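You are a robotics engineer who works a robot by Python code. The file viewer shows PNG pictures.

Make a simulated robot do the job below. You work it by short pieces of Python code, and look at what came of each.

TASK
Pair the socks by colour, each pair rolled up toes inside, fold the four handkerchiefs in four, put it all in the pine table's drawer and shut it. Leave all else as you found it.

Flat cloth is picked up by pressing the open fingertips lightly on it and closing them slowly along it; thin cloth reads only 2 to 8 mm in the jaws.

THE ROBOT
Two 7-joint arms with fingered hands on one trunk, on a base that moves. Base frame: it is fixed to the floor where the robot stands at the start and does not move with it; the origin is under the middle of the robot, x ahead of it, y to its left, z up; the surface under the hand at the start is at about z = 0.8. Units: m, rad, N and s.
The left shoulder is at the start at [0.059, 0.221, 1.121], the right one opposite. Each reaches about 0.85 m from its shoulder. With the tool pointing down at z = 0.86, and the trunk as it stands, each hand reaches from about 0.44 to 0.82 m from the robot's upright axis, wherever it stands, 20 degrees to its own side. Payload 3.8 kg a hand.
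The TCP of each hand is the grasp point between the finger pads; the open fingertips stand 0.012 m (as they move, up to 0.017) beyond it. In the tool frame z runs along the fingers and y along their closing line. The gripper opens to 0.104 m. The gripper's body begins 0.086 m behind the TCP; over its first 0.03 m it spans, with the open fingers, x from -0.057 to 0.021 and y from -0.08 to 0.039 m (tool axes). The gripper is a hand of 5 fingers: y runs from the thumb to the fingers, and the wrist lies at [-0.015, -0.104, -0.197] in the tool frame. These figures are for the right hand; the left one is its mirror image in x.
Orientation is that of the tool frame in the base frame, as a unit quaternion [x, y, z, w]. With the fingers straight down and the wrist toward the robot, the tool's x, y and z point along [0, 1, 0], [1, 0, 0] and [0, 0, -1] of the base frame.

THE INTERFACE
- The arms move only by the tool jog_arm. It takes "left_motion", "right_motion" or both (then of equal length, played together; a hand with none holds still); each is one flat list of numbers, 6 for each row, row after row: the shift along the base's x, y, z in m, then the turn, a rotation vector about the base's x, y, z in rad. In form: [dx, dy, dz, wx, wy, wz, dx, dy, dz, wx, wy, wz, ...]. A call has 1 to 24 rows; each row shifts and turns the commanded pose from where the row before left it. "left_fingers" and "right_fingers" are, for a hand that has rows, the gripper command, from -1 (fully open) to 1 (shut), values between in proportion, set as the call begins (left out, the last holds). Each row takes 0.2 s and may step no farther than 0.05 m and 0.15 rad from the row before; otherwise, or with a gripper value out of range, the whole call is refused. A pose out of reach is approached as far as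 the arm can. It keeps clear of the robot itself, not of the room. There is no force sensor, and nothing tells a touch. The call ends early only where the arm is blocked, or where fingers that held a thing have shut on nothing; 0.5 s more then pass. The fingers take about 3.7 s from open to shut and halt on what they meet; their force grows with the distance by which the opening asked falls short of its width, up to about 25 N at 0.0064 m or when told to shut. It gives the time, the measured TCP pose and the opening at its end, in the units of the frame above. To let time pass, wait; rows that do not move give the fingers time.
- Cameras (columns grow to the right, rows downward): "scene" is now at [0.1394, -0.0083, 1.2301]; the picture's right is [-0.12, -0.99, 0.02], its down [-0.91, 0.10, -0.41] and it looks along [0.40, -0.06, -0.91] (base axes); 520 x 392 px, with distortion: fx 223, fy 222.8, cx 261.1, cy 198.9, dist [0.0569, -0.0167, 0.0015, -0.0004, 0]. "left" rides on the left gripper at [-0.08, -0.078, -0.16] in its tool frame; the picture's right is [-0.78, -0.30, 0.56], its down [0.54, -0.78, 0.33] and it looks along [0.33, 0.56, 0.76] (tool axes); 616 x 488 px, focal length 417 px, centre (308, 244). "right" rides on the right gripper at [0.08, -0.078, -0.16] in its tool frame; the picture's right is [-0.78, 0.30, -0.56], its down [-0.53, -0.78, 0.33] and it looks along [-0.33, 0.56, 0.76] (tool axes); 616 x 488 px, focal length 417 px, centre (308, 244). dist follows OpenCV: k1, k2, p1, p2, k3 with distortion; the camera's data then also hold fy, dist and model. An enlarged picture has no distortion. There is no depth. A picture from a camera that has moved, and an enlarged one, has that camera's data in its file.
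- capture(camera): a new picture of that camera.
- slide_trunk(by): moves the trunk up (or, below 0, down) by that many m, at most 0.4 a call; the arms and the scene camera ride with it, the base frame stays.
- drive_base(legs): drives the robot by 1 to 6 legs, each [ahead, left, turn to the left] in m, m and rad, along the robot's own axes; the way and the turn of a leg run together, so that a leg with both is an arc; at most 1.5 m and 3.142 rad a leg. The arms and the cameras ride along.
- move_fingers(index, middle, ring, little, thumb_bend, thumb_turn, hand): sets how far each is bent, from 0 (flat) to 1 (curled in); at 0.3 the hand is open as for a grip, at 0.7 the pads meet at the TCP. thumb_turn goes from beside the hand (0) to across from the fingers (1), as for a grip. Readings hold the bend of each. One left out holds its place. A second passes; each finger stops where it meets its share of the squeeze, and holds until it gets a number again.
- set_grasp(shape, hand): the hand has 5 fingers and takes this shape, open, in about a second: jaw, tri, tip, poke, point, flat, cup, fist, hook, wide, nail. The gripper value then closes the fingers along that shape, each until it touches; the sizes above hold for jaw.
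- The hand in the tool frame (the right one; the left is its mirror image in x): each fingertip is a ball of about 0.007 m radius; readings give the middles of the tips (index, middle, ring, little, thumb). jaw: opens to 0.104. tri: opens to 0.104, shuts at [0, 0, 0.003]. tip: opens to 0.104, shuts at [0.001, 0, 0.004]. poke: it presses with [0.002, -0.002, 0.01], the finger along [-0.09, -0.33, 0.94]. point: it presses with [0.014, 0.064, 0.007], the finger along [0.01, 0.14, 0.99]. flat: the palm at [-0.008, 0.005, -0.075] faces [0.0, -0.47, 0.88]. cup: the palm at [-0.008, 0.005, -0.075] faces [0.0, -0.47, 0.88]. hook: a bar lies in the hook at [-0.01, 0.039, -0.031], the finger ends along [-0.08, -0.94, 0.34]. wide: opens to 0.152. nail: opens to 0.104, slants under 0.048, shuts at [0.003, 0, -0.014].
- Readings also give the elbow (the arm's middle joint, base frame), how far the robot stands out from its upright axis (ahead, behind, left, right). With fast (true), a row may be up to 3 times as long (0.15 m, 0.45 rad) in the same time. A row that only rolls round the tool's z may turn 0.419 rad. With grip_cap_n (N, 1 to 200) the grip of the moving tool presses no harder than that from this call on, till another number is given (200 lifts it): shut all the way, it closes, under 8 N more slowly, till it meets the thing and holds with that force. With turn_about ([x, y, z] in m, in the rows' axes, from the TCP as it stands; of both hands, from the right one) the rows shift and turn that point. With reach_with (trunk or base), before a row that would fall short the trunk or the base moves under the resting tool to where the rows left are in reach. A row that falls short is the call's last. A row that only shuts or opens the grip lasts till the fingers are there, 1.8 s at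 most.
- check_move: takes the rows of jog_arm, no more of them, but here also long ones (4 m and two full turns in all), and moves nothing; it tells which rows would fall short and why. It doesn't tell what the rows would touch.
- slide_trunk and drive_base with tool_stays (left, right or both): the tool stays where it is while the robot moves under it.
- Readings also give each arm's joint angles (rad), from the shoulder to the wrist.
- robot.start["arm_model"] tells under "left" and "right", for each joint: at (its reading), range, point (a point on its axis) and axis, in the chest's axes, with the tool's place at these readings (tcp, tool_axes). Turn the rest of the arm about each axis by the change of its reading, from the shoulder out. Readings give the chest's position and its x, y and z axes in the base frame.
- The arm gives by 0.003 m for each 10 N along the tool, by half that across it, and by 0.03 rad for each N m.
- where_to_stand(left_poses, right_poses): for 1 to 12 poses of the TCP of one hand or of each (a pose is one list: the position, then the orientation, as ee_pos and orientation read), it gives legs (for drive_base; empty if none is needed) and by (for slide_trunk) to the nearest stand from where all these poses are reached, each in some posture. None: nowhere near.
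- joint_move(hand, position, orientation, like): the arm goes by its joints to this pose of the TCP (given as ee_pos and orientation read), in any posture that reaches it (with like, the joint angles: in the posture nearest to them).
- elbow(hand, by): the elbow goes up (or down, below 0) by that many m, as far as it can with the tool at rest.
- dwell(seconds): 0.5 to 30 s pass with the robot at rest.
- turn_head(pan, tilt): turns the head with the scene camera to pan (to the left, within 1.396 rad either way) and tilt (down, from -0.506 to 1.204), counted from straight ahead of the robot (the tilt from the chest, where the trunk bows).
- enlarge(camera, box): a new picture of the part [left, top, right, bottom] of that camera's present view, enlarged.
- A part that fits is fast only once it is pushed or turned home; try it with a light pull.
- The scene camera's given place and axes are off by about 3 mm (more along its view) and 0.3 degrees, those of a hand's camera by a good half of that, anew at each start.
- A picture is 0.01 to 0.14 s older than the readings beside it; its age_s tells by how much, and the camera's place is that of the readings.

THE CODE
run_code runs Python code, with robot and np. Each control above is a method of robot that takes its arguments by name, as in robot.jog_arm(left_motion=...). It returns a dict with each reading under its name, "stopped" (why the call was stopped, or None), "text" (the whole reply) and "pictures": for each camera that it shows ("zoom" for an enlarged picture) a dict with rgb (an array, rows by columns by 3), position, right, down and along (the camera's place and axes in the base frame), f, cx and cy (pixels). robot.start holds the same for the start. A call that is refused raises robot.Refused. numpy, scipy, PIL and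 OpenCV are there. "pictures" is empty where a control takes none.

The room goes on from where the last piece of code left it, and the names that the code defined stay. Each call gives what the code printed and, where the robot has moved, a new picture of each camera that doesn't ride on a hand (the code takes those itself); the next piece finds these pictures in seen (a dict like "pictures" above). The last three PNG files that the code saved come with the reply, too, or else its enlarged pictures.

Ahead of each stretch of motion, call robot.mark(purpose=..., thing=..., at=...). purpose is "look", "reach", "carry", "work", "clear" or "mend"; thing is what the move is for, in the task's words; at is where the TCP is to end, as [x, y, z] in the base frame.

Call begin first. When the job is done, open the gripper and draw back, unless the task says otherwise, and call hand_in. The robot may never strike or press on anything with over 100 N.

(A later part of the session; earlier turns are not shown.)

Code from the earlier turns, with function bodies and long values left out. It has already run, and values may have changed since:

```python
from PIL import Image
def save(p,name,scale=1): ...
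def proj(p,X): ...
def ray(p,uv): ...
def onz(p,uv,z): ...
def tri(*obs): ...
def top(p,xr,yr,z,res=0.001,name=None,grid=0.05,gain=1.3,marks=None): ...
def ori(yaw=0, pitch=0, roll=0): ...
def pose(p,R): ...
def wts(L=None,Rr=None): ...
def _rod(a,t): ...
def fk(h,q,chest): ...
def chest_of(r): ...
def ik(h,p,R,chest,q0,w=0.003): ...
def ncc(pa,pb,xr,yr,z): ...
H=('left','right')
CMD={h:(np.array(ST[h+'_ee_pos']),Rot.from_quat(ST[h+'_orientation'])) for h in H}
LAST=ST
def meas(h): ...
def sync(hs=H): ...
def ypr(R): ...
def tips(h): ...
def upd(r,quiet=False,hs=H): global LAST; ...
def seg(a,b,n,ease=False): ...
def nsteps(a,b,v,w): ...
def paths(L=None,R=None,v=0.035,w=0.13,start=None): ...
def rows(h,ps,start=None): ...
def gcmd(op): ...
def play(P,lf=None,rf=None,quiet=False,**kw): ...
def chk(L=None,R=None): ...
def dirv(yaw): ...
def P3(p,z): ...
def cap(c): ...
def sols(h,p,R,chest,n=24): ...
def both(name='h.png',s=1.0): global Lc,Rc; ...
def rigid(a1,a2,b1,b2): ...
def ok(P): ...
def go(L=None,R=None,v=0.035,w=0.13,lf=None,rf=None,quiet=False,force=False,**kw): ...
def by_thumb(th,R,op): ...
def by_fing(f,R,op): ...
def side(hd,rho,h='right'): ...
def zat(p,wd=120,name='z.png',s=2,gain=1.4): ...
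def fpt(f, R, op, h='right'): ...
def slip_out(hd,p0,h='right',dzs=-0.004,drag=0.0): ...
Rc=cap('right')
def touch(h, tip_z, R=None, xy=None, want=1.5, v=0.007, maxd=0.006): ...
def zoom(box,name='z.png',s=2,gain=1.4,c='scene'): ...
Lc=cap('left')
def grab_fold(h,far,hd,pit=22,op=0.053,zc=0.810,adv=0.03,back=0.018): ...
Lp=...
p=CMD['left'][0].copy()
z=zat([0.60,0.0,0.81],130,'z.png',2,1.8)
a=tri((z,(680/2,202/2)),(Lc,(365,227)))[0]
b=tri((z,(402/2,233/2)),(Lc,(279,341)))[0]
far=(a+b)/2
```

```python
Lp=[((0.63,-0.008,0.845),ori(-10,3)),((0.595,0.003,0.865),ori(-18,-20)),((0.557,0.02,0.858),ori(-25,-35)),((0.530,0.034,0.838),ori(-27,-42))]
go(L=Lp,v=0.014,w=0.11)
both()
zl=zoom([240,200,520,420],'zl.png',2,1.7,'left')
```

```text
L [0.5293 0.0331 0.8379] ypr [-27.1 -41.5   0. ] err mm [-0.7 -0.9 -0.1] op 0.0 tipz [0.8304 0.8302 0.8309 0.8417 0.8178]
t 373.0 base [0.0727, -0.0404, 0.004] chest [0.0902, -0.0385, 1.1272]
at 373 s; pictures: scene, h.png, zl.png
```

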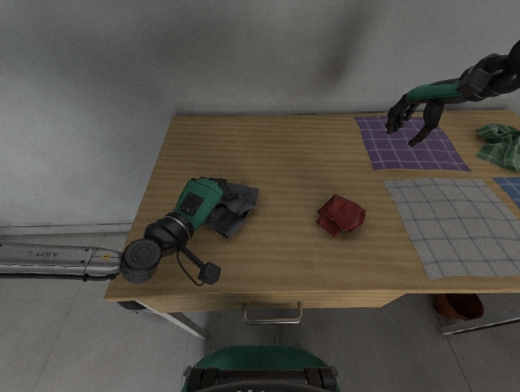

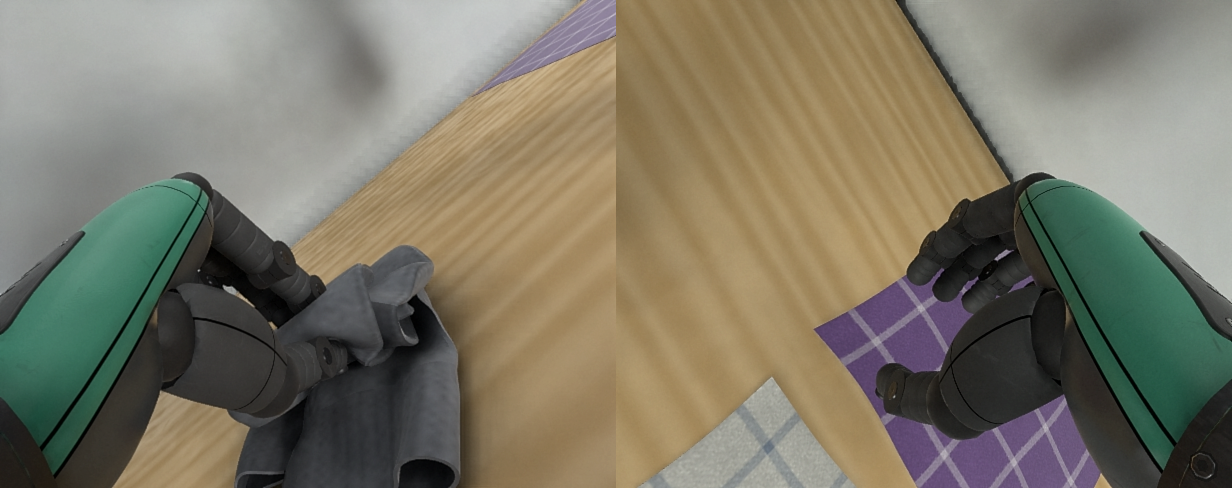

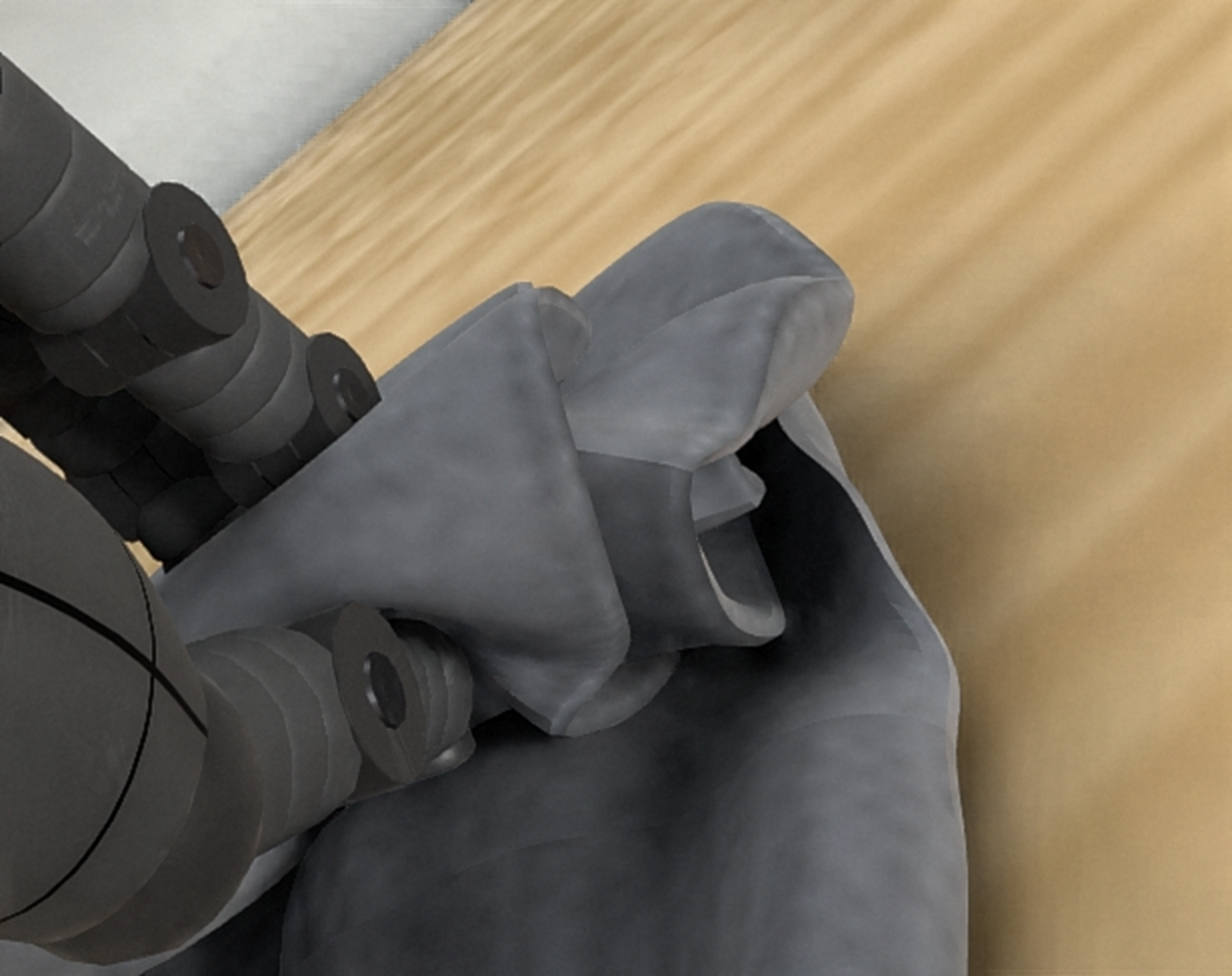

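```python
slip_out(-27,-42,h='left',drag=0.008)
p=CMD['left'][0].copy()
go(L=[(p+[0.002,0,0.028],ori(-27,-4)),(p+0.04*dirv(-27)+[0,0,0.058],ori(-25,10))],v=0.02,lf=gcmd(0.062))
z=zat([0.55,0.02,0.81],130,'z.png',2,1.8)
both()
top(z,(0.42,0.70),(-0.10,0.16),0.818,0.0005,'t.png',gain=1.8)
```

```text
L [0.5037 0.0444 0.8349] ypr [-27.1  -5.9  -0.2] err mm [-0.6 -2.   0.5] op 0.0394 tipz [0.827  0.8257 0.8308 0.8425 0.8228]
t 375.0 base [0.0727, -0.0404, 0.004] chest [0.0903, -0.0387, 1.1268]
L [0.5397 0.0265 0.8915] ypr [-24.9  10.3  -0.2] err mm [-0.3 -1.7 -0.9] op 0.0621 tipz [0.8731 0.8736 0.8774 0.889  0.8884]
t 376.5 base [0.0727, -0.0404, 0.004] chest [0.0913, -0.0387, 1.124]
at 376 s; pictures: scene, z.png, h.png, t.png
```

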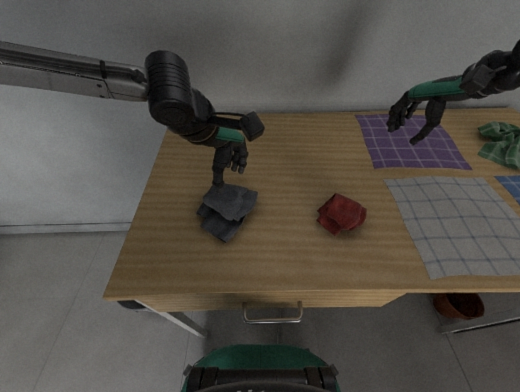

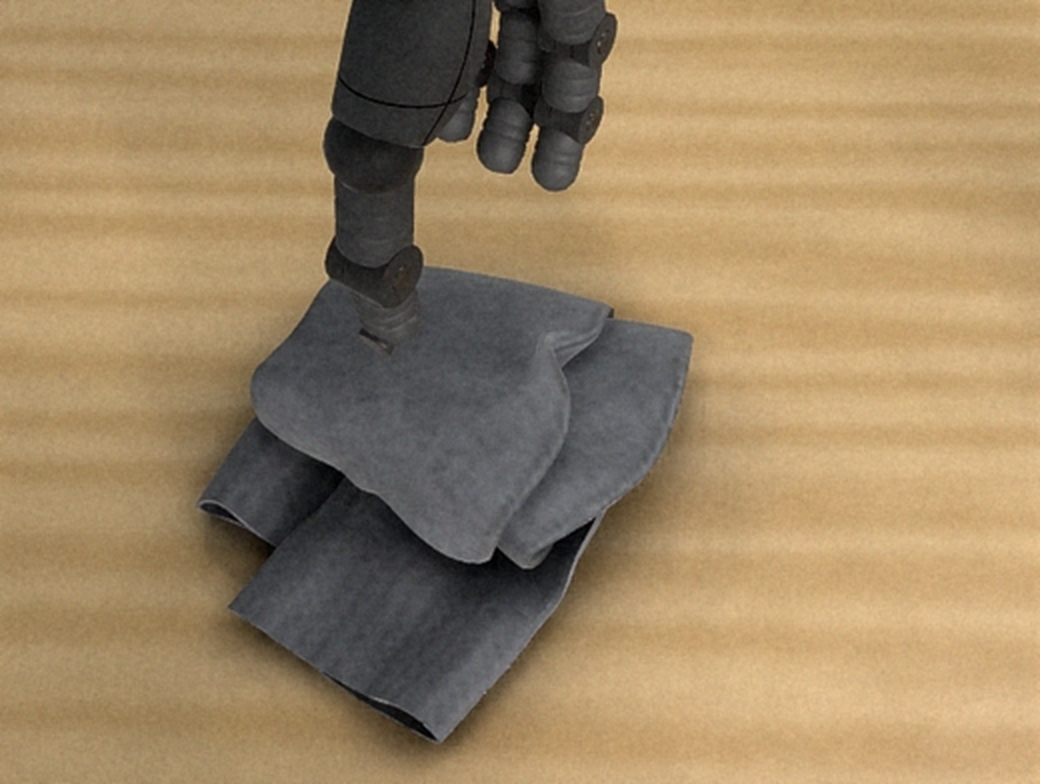

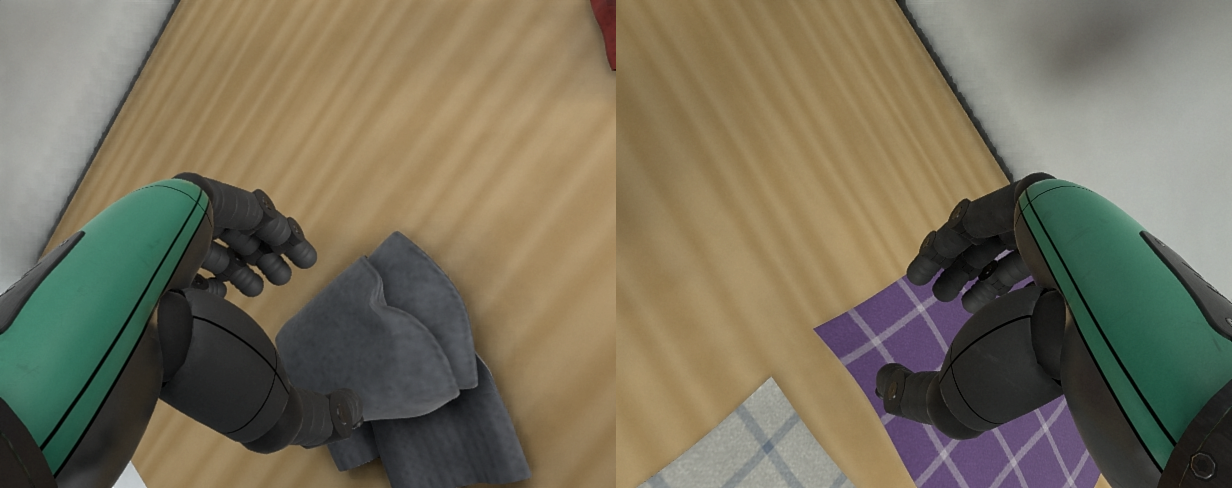

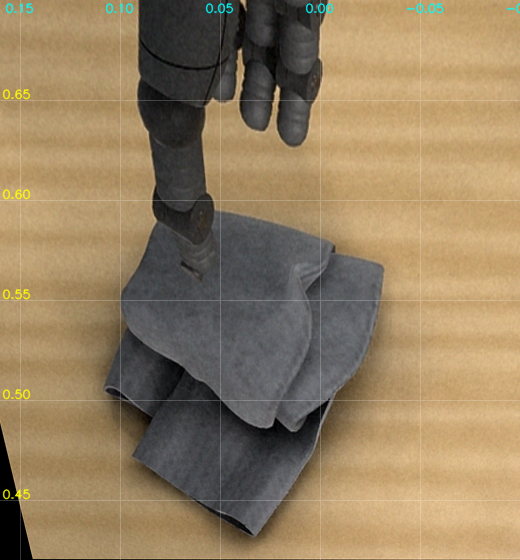

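```python
a=tri((z,(610/2,310/2)),(Lc,(365,257)))[0]; b=tri((z,(692/2,335/2)),(Lc,(397,231)))[0]; print(a,b)
im=top(Lc,(0.42,0.66),(-0.10,0.14),0.825,0.0005,'t2.png',gain=1.5)
robot.mark(purpose='work',thing='grey socks',at=[0.50,0.055,0.84])
grab_fold('left',(0.574,0.019),-20,pit=25,op=0.062,adv=0.035)
both()
```

```text
[ 0.56   -0.0076  0.8382] [ 0.5551 -0.031   0.8323]
L [0.5591 0.0204 0.8294] ypr [-20.   25.1  -0. ] err mm [-0.2 -1.3 -0.3] op 0.0621 tipz [0.8022 0.8026 0.8059 0.8161 0.8361]
t 378.2 base [0.0728, -0.0404, 0.004] chest [0.09, -0.0384, 1.127]
L [0.5517 0.022  0.8186] ypr [-20.1  25.   -0.1] err mm [-0.2 -2.4  1.6] op 0.0003 tipz [0.8071 0.8067 0.8103 0.8218 0.8168]
t 381.1 base [0.0727, -0.0404, 0.004] chest [0.0894, -0.0387, 1.1271]
at 381 s; pictures: scene, t2.png, h.png
```

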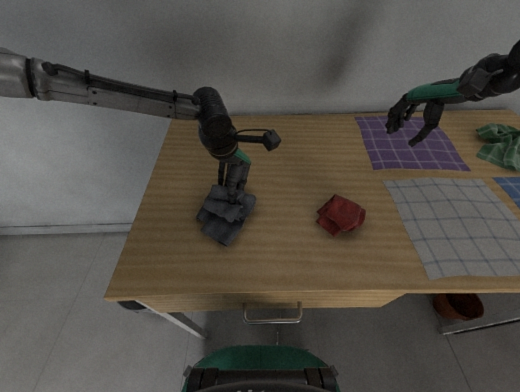

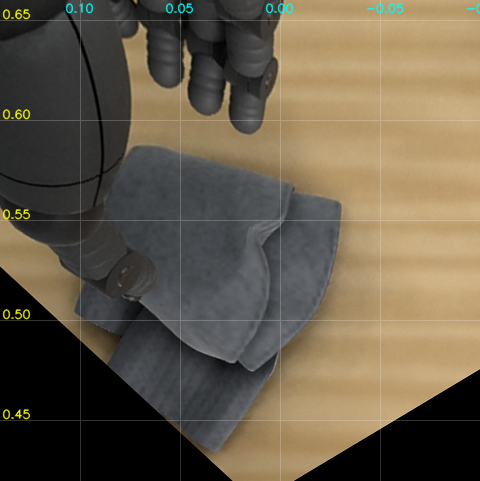

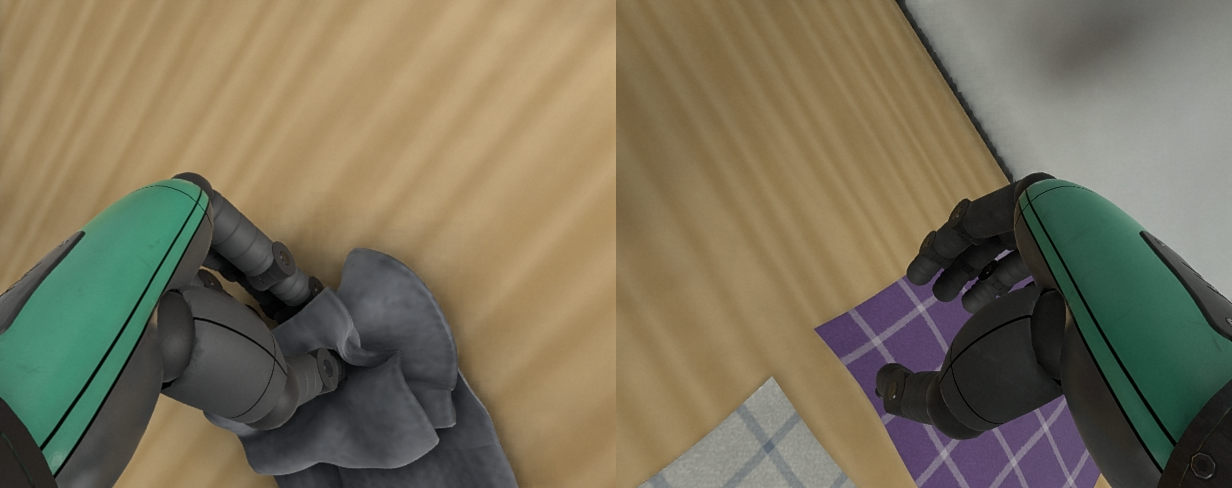

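```python
Lp=[((0.588,0.005,0.826),ori(-23,18)),((0.582,0.008,0.848),ori(-26,2)),((0.553,0.022,0.866),ori(-28,-20)),((0.524,0.036,0.858),ori(-28,-35)),((0.505,0.046,0.842),ori(-28,-42))]
go(L=Lp,v=0.014,w=0.11)
zl=zoom([240,200,560,460],'zl.png',2,1.7,'left')
slip_out(-28,-42,h='left',dzs=-0.005)
p=CMD['left'][0].copy()
robot.mark(purpose='clear',thing='grey socks',at=[0.50,0.16,0.95])
go(L=[(p+[0.0,0,0.03],ori(-28,-4)),((0.50,0.15,0.95),ori(-25,0))],v=[0.02,0.04])
z=zat([0.53,0.02,0.81],110,'z.png',2,1.8)
both()
```

```text
L [0.504  0.0445 0.8422] ypr [-27.7 -41.8  -0.2] err mm [-1.  -1.5  0.2] op 0.0 tipz [0.8341 0.834  0.8363 0.8453 0.8198]
t 384.7 base [0.0728, -0.0404, 0.004] chest [0.0894, -0.0383, 1.1274]
L [0.4833 0.0508 0.8366] ypr [-28.2  -6.   -0.3] err mm [-0.5 -2.3 -0.6] op 0.0406 tipz [0.8287 0.828  0.8327 0.8437 0.8237]
t 386.6 base [0.0727, -0.0404, 0.004] chest [0.0899, -0.0385, 1.1273]
L [0.499  0.1484 0.9493] ypr [-25.2   0.2  -0.1] err mm [-1.  -1.6 -0.7] op 0.0415 tipz [0.9396 0.9378 0.9424 0.9534 0.9394]
t 388.4 base [0.0727, -0.0404, 0.004] chest [0.0905, -0.0385, 1.1254]
at 388 s; pictures: scene, zl.png, z.png, h.png
```

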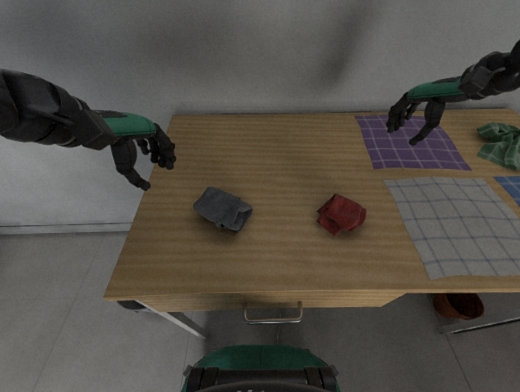

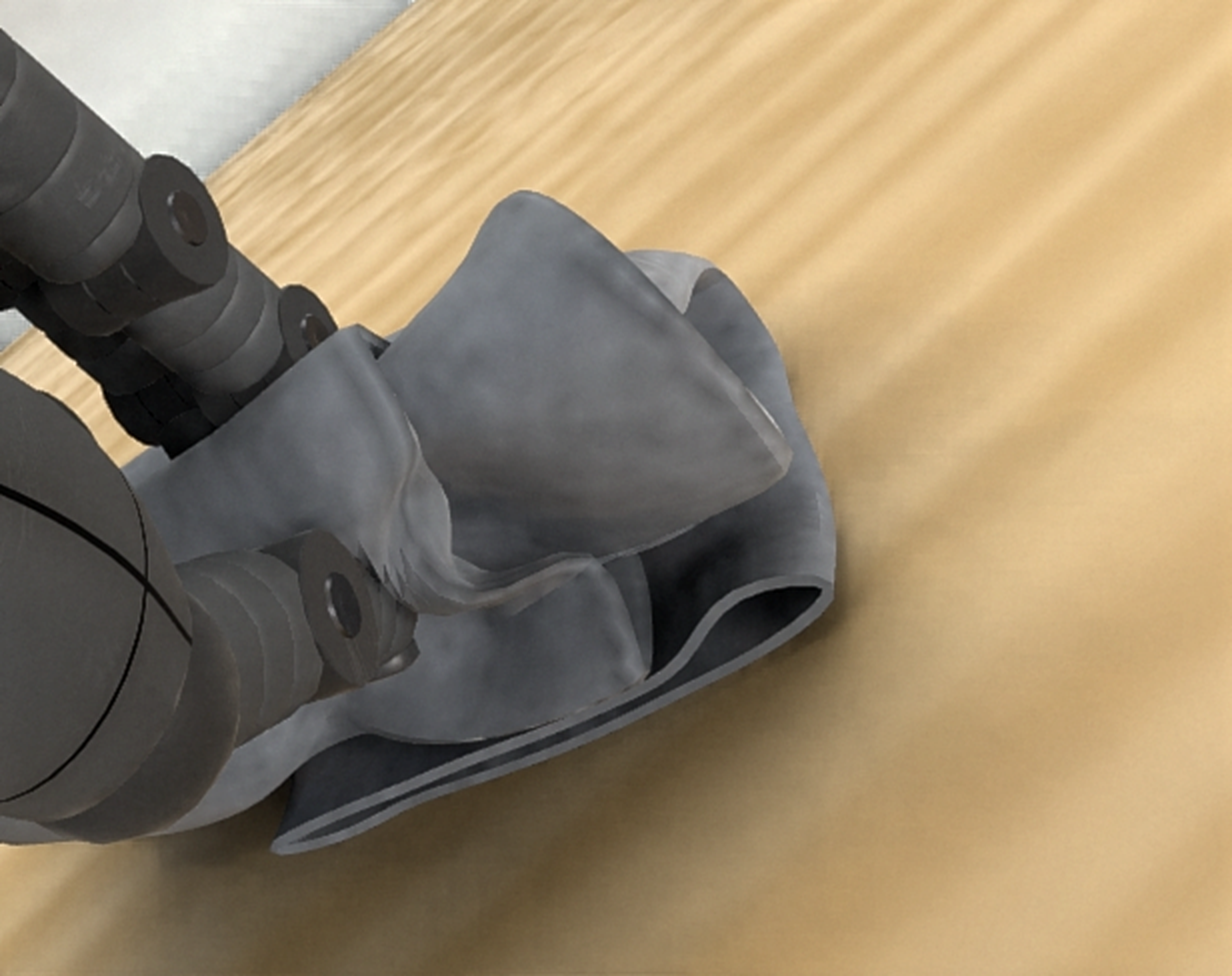

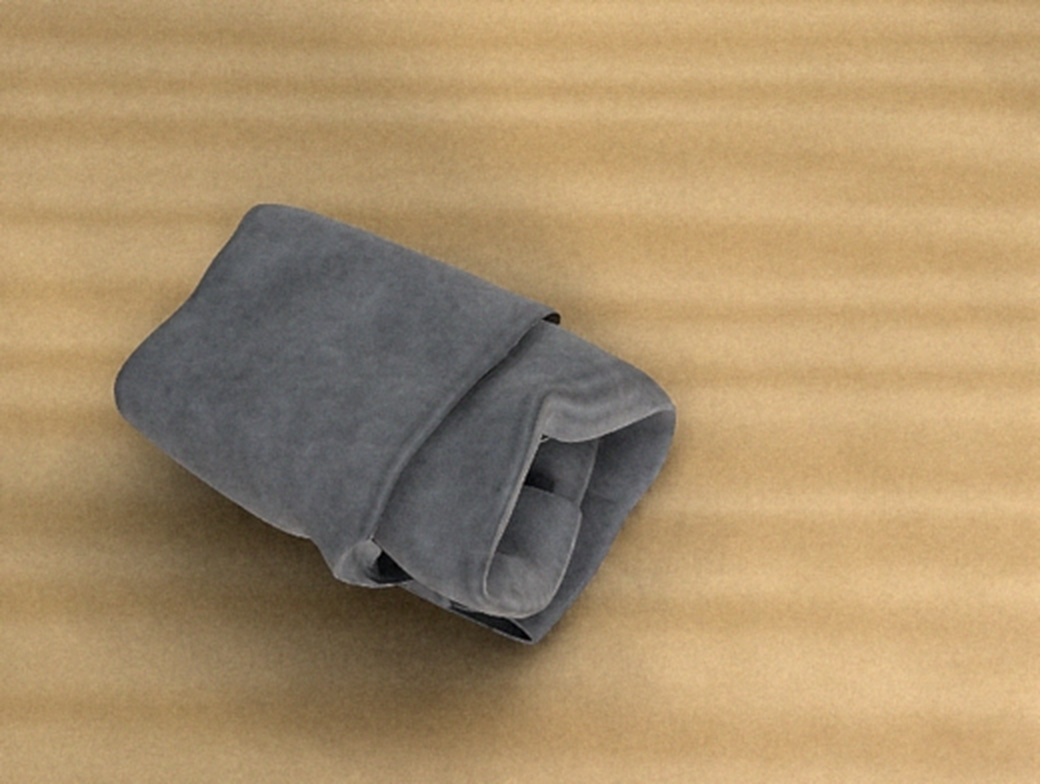

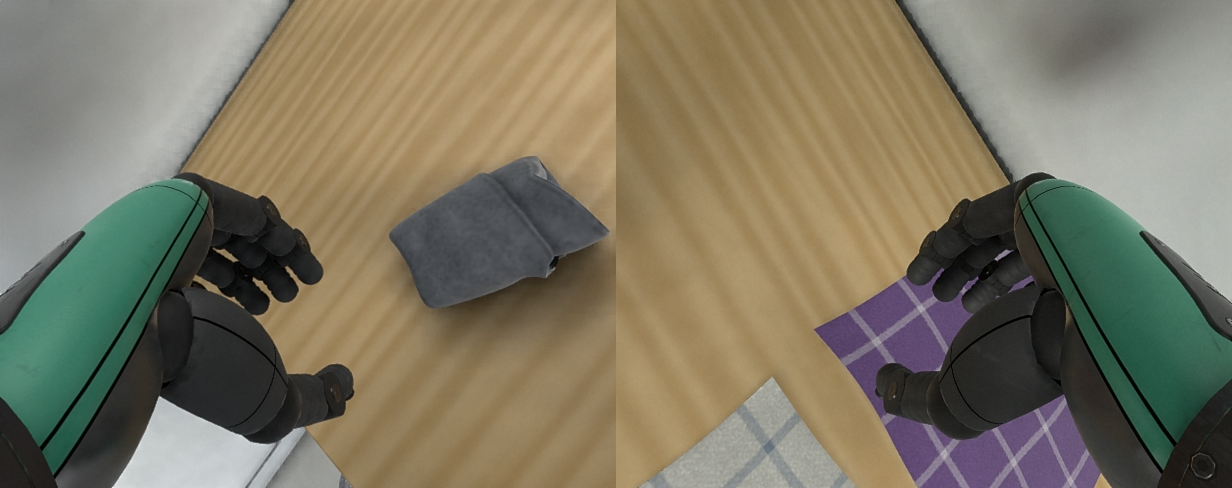

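```python
z=zat([0.51,-0.22,0.81],90,'z.png',2,1.7)
top(z,(0.42,0.62),(-0.33,-0.12),0.818,0.0004,'t.png',gain=1.7)
zg=zat([0.53,0.04,0.81],110,'zg.png',2,1.8)
top(zg,(0.42,0.62),(-0.07,0.15),0.82,0.0004,'t2.png',gain=1.7)
```

```text
at 388 s; pictures: t.png, zg.png, t2.png
```

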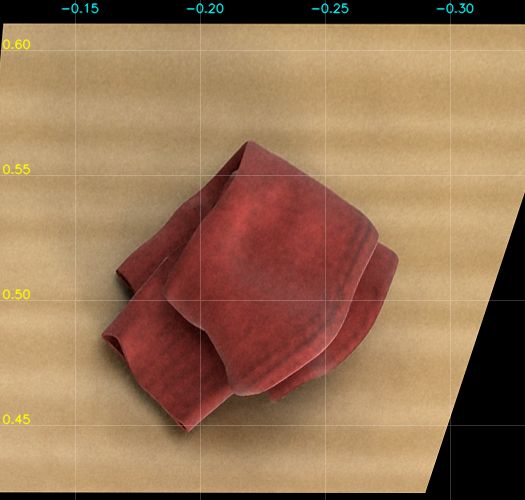

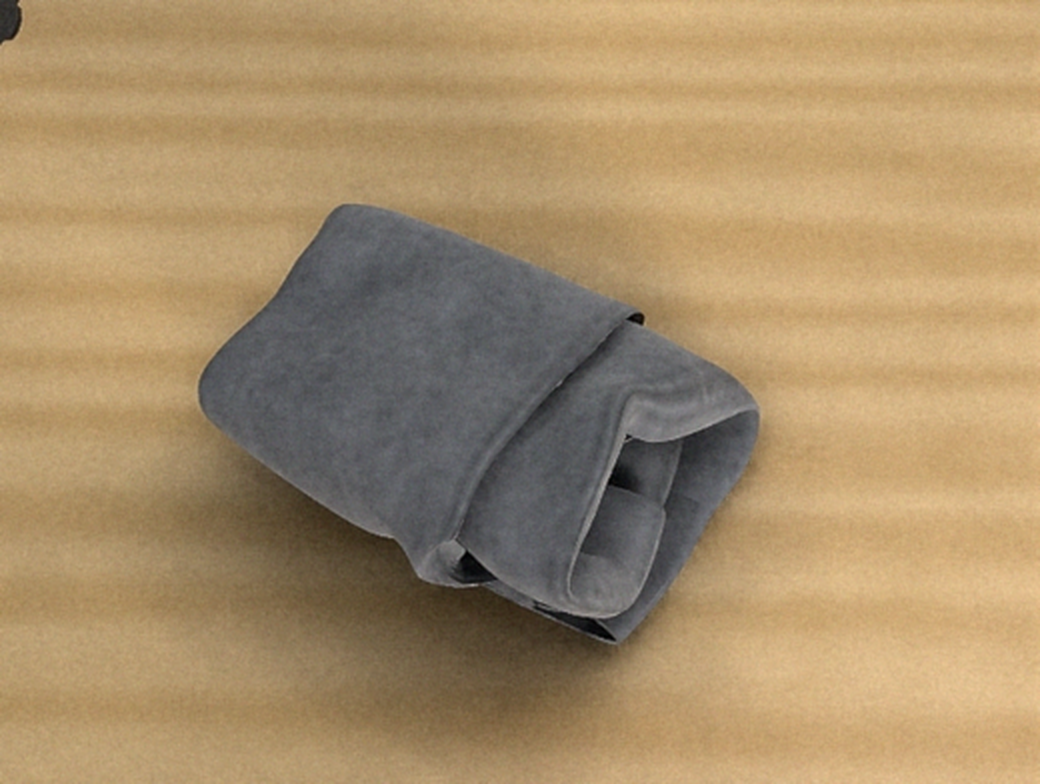

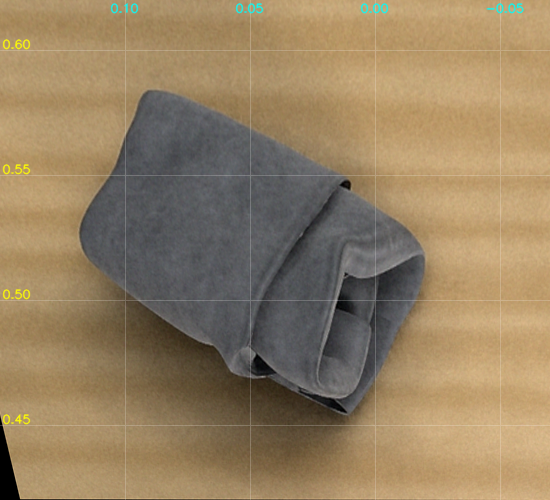

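```python
robot.mark(purpose='look',thing='way to the handkerchiefs',at=[0.66,-0.36,0.92])
r=robot.turn_head(pan=-1.2,tilt=0.8); upd(r,True)
s=cap('scene'); save(s,'s.png',2)
top(s,(-0.8,1.0),(-1.8,0.2),0.0,0.003,'t.png',grid=0.2,gain=1.6)
```

```text
at 390 s; pictures: scene, s.png, t.png
```

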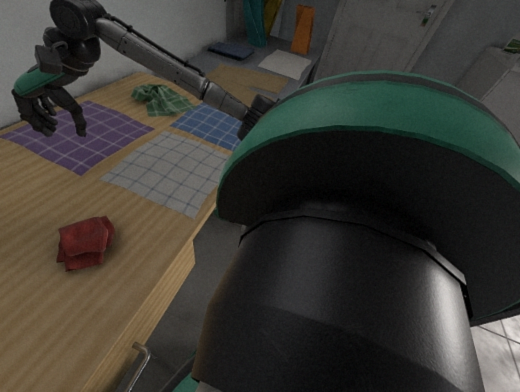

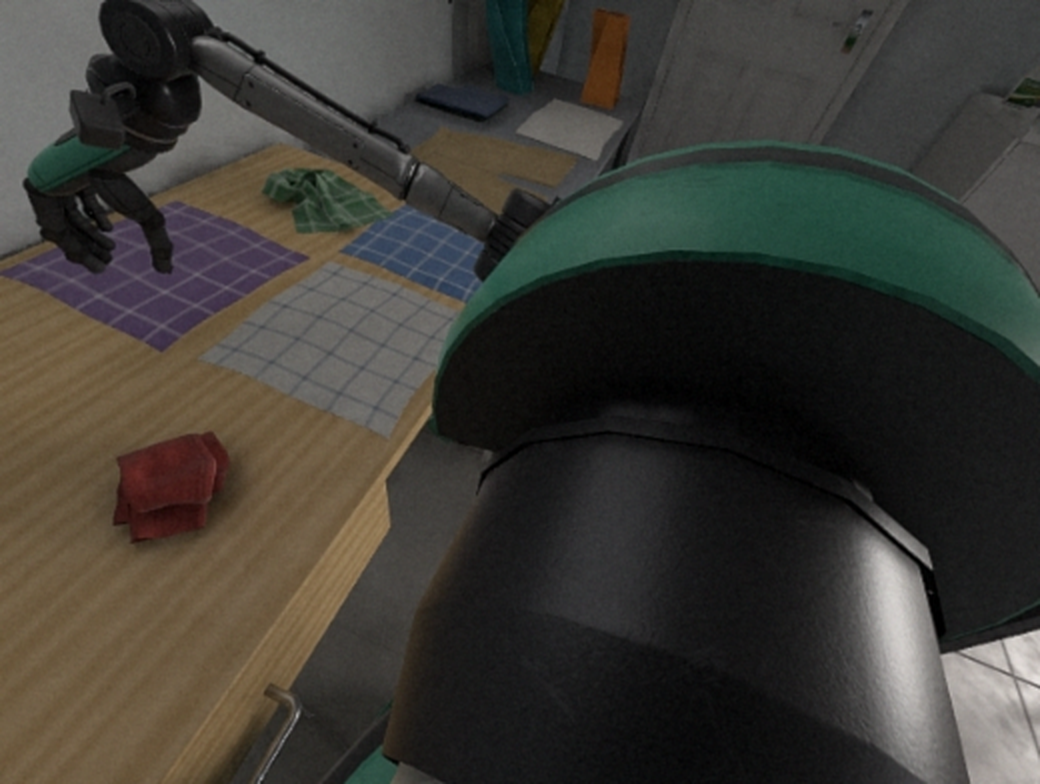

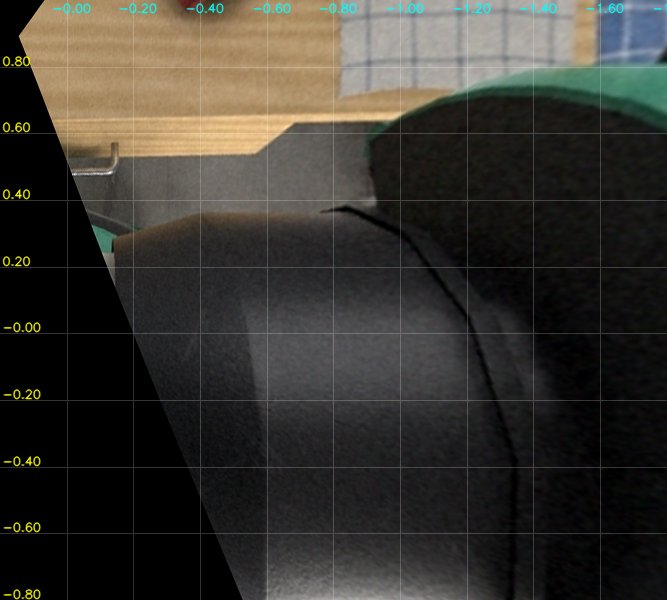

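```python
robot.mark(purpose='reach',thing='white handkerchief',at=[0.60,-0.49,0.90])
r=robot.turn_head(pan=0,tilt=0.72); upd(r,True)
r=robot.drive_base(legs=[[-0.15,-0.445,0.0]]); upd(r,True); sync(); upd(r)
print(r['text'][:400])
s=cap('scene'); save(s,'s.png',2)
```

```text
L [ 0.3475 -0.2919  0.9498] ypr [-25.5   0.2  -0. ] err mm [0. 0. 0.] op 0.0415 tipz [0.9401 0.9383 0.943  0.954  0.9399]
R [ 0.5031 -0.7995  0.9196] ypr [29.6  0.1 -0.2] err mm [0. 0. 0.] op 0.0389 tipz [0.9082 0.9081 0.9128 0.9246 0.9096]
t 395.6 base [-0.0817, -0.4755, -0.004] chest [-0.0628, -0.4752, 1.1252]
t: 395.6
left_ee_pos: [0.3475, -0.2919, 0.9498]
left_orientation: [0.846, 0.534, -0.001, -0.001]
left_opening: 0.0415
left_shape: jaw
left_bend: [0.55, 0.55, 0.55, 0.55, 0.54, 1.0]
left_fingertips: [[-0.006, 0.0266, 0.0026], [0.0102, 0.0274, 0.0044], [0.0271, 0.0276, -0.0003], [0.0432, 0.0289, -0.0113], [0.0009, -0.0282, 0.003]]
left_joint angles: [2.365, 1.367, -2.108, 2.391, 1.325, -1.002, 0.67]
at 396 s; pictures: scene, s.png
```

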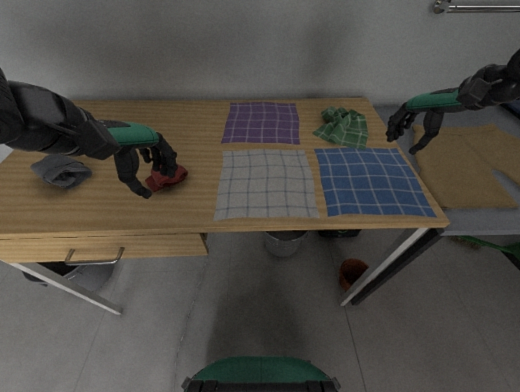

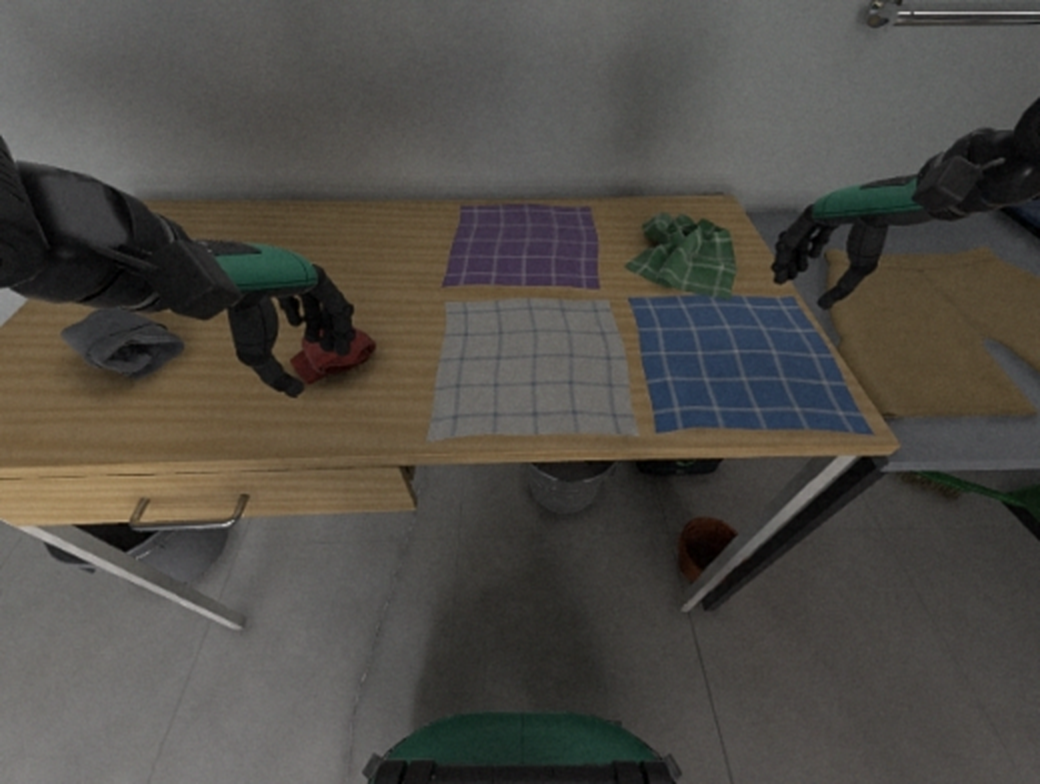

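```python
z=zoom([200,90,450,235],'z.png',2,1.5)
top(z,(0.32,0.96),(-0.98,-0.30),0.802,0.0007,'t.png',gain=1.5)
for n,uv in [('leg R',(343,305)),('leg grey',(354,305)),('pot',(352,285)),('bucket',(283,256)),('leg L',(120,314))]:
    print(n,onz(s,uv,0.0))
zg=zoom([305,95,380,155],'zg.png',2,1.6)
```

```text
leg R [ 0.378 -0.896  0.   ]
leg grey [ 0.3784 -0.9518  0.    ]
pot [ 0.4771 -0.9687  0.    ]
bucket [ 0.6422 -0.6083  0.    ]
leg L [0.3498 0.2231 0.    ]
at 396 s; pictures: z.png, t.png, zg.png
```

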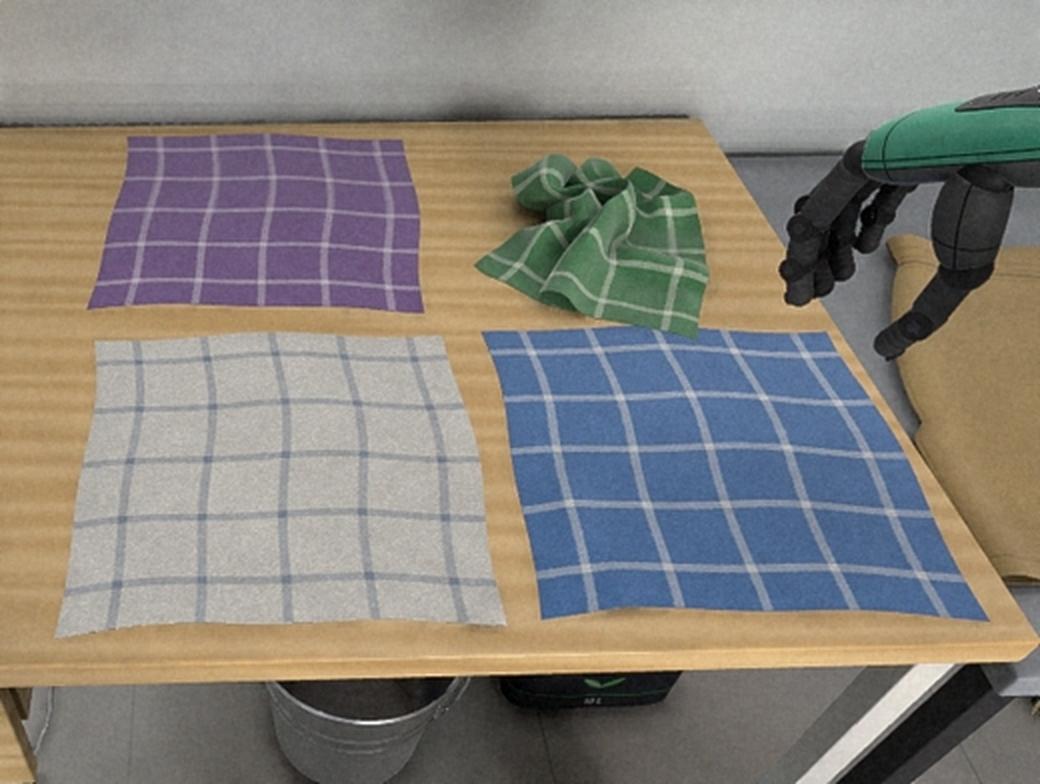

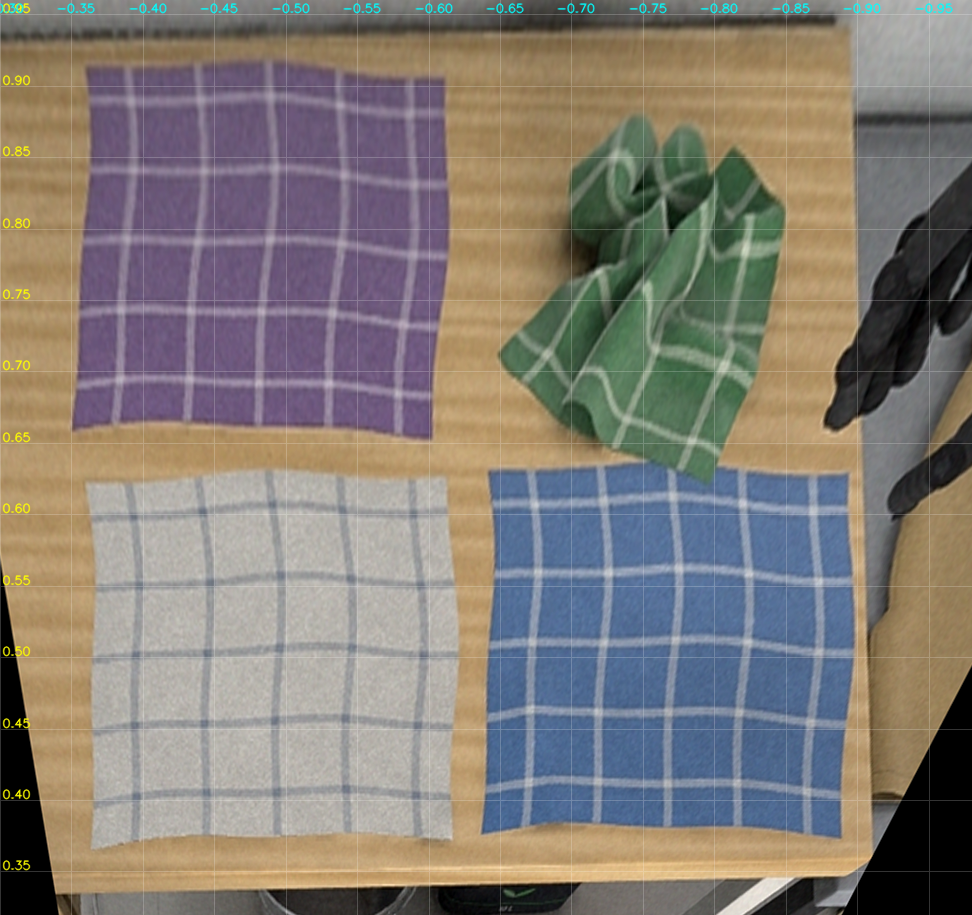

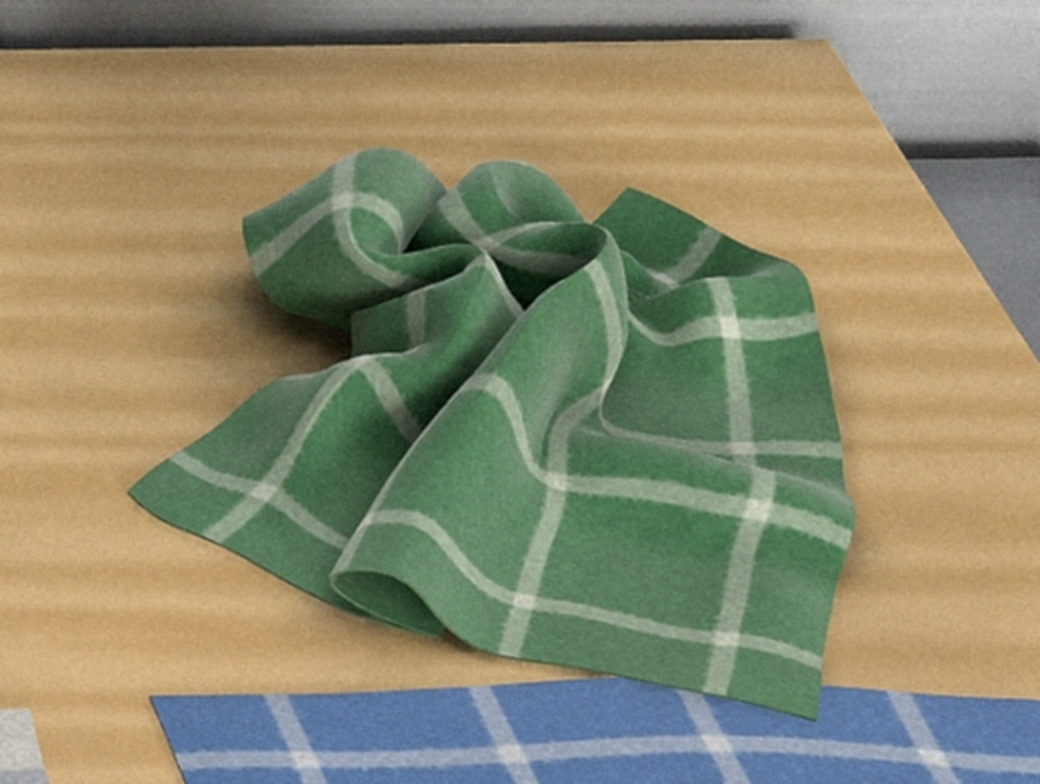

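```python
OP=0.028; YW=15
def corner_tcp(c,h,hd=0,d_th=0.047,d_side=0.024,op=OP,yw=YW,z=0.8125):
    # c: far corner (xy); hd: heading from near edge to far edge
    sg=1 if h=='right' else -1
    th=P3(c,z)-d_th*dirv(hd)+sg*d_side*dirv(hd+90)
    R_=ori(hd+sg*yw)
    return by_thumb(th,R_,op),R_
W=dict(FL=(0.622,-0.360),FR=(0.626,-0.612),NL=(0.366,-0.363),NR=(0.373,-0.617))
pl,Rl=corner_tcp(W['FL'],'left',0.9); pr,Rr=corner_tcp(W['FR'],'right',0.9); print(pl,pr)
robot.mark(purpose='reach',thing='white handkerchief',at=[float(x) for x in pl])
go(L=[((0.52,-0.36,0.91),Rl),(P3(pl,0.855),Rl)],R=[((0.56,-0.66,0.90),Rr),(P3(pr,0.855),Rr)],v=0.04,lf=gcmd(OP),rf=gcmd(OP))
both()
def tops(xr,yr,z=0.802,res=0.0004,name='t.png',gain=1.25):
    a=top(Lc,xr,(yr[0][0],yr[0][1]),z,res,None,gain=gain,marks=[t[:2] for t in tips('left')])
    b=top(Rc,xr,(yr[1][0],yr[1][1]),z,res,None,gain=gain,marks=[t[:2] for t in tips('right')])
    Image.fromarray(np.hstack([a,b])).save(name)
tops((0.52,0.70),((-0.50,-0.30),(-0.68,-0.48)))
```

```text
[ 0.5958 -0.3899  0.8155] [ 0.5988 -0.583   0.8155]
L [ 0.5952 -0.3891  0.8549] ypr [-14.2   0.1  -0.3] err mm [-0.6  0.8 -0.1] op 0.0293 tipz [0.8439 0.844  0.8478 0.8594 0.8452]
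R [ 0.599  -0.582   0.8558] ypr [16.1 -0.1 -0.3] err mm [0.2 1.  0.8] op 0.0273 tipz [0.8447 0.8445 0.8494 0.8618 0.8456]
t 397.8 base [-0.0817, -0.4753, -0.002] chest [-0.063, -0.4745, 1.1254]
at 398 s; pictures: scene, h.png, t.png
```

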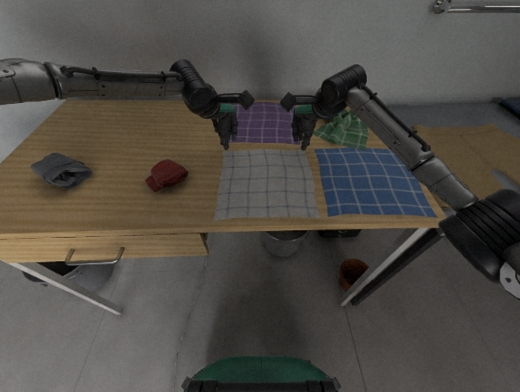

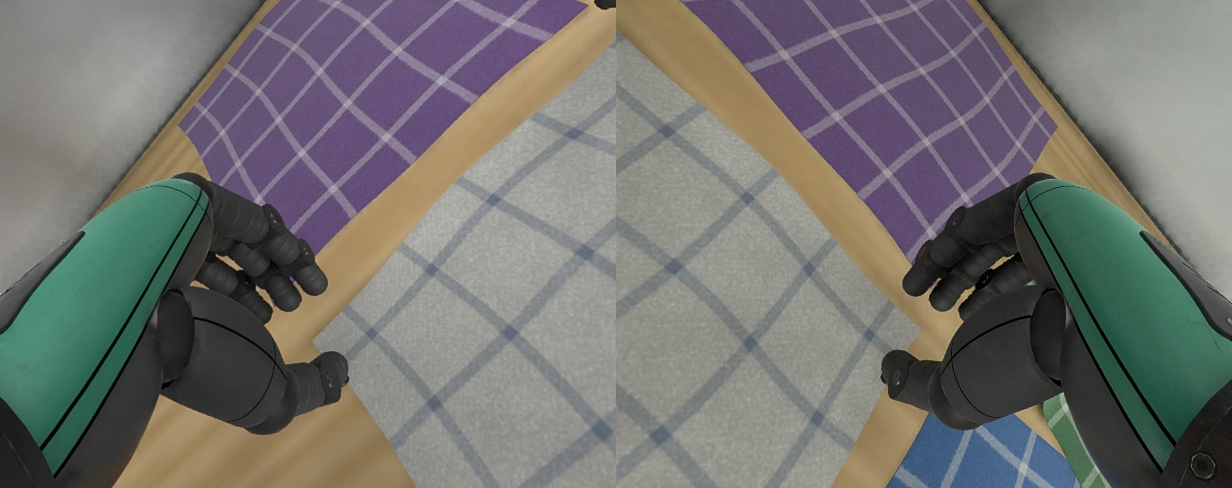

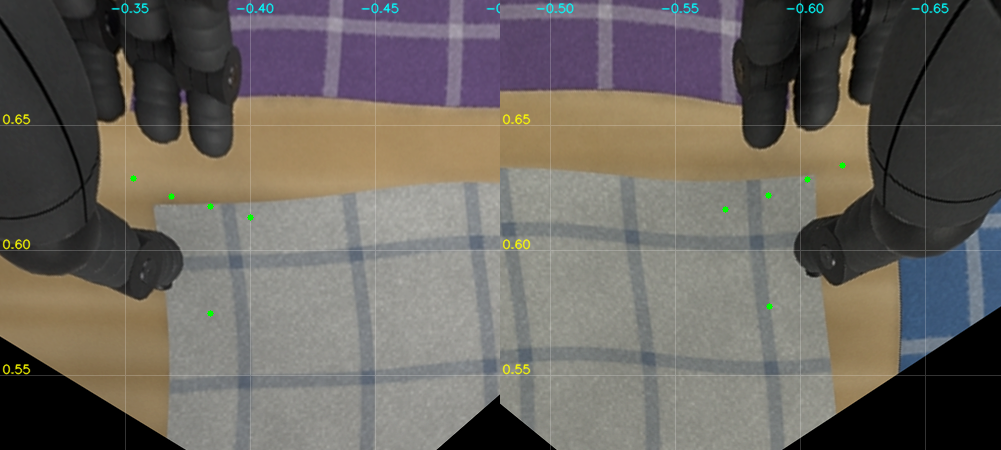

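```python
def touch2(T,tipz,want=1.8,maxd=0.008,v=0.014):
    # T: {hand:(xy,R)}; tipz: {hand: first fingertip-bottom height}
    Q={}
    for h,(xy,R_) in T.items():
        ft=np.array(LAST[h+'_fingertips']); low=(R_.apply(ft)[:,2]).min()-0.007
        Q[h]=(np.array([xy[0],xy[1],tipz[h]-low]),R_)
    play(paths(**{h[0].upper():[(Q[h][0]+[0,0,0.008],Q[h][1]),Q[h]] for h in Q},v=[v,0.008]),quiet=True)
    d=0
    while d<maxd:
        e={h:(meas(h)[0]-CMD[h][0])[2]*1000 for h in T}
        need=[h for h in T if e[h]<want-0.6]
        if not need: break
        d+=0.002
        play({h:[(CMD[h][0]-[0,0,0.002],CMD[h][1])] for h in need},quiet=True)
    for h in T: print(h,'give',round((meas(h)[0]-CMD[h][0])[2]*1000,1),'cmd z',round(CMD[h][0][2],4),'tipz',np.round(tips(h)[:,2]-0.007,4))
pl,Rl=corner_tcp((0.618,-0.362),'left',0.9,d_th=0.049); pr,Rr=corner_tcp((0.628,-0.604),'right',0.9,d_th=0.049)
touch2({'left':(pl,Rl),'right':(pr,Rr)},{'left':0.801,'right':0.8035})
both('h0.png')
robot.mark(purpose='work',thing='white handkerchief',at=[0.414,-0.39,0.822])
play({h:[CMD[h]]*6 for h in H},lf=1,rf=1)
both()
```

```text
left give 3.0 cmd z 0.808 tipz [0.7999 0.8003 0.8041 0.8159 0.8012]
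right give 1.9 cmd z 0.8149 tipz [0.8056 0.8055 0.8104 0.8228 0.8065]
L [ 0.5902 -0.393   0.8119] ypr [-14.4  -0.2   0. ] err mm [ 0.4 -1.1  3.9] op 0.0 tipz [0.8    0.8023 0.8037 0.8171 0.8014]
R [ 0.5984 -0.5727  0.8183] ypr [16.3 -0.4 -0.1] err mm [-0.4  2.3  3.4] op 0.0 tipz [0.8062 0.807  0.8114 0.8226 0.8074]
t 403.3 base [-0.0817, -0.4753, -0.002] chest [-0.0636, -0.4746, 1.1255]
at 403 s; pictures: scene, h0.png, h.png
```

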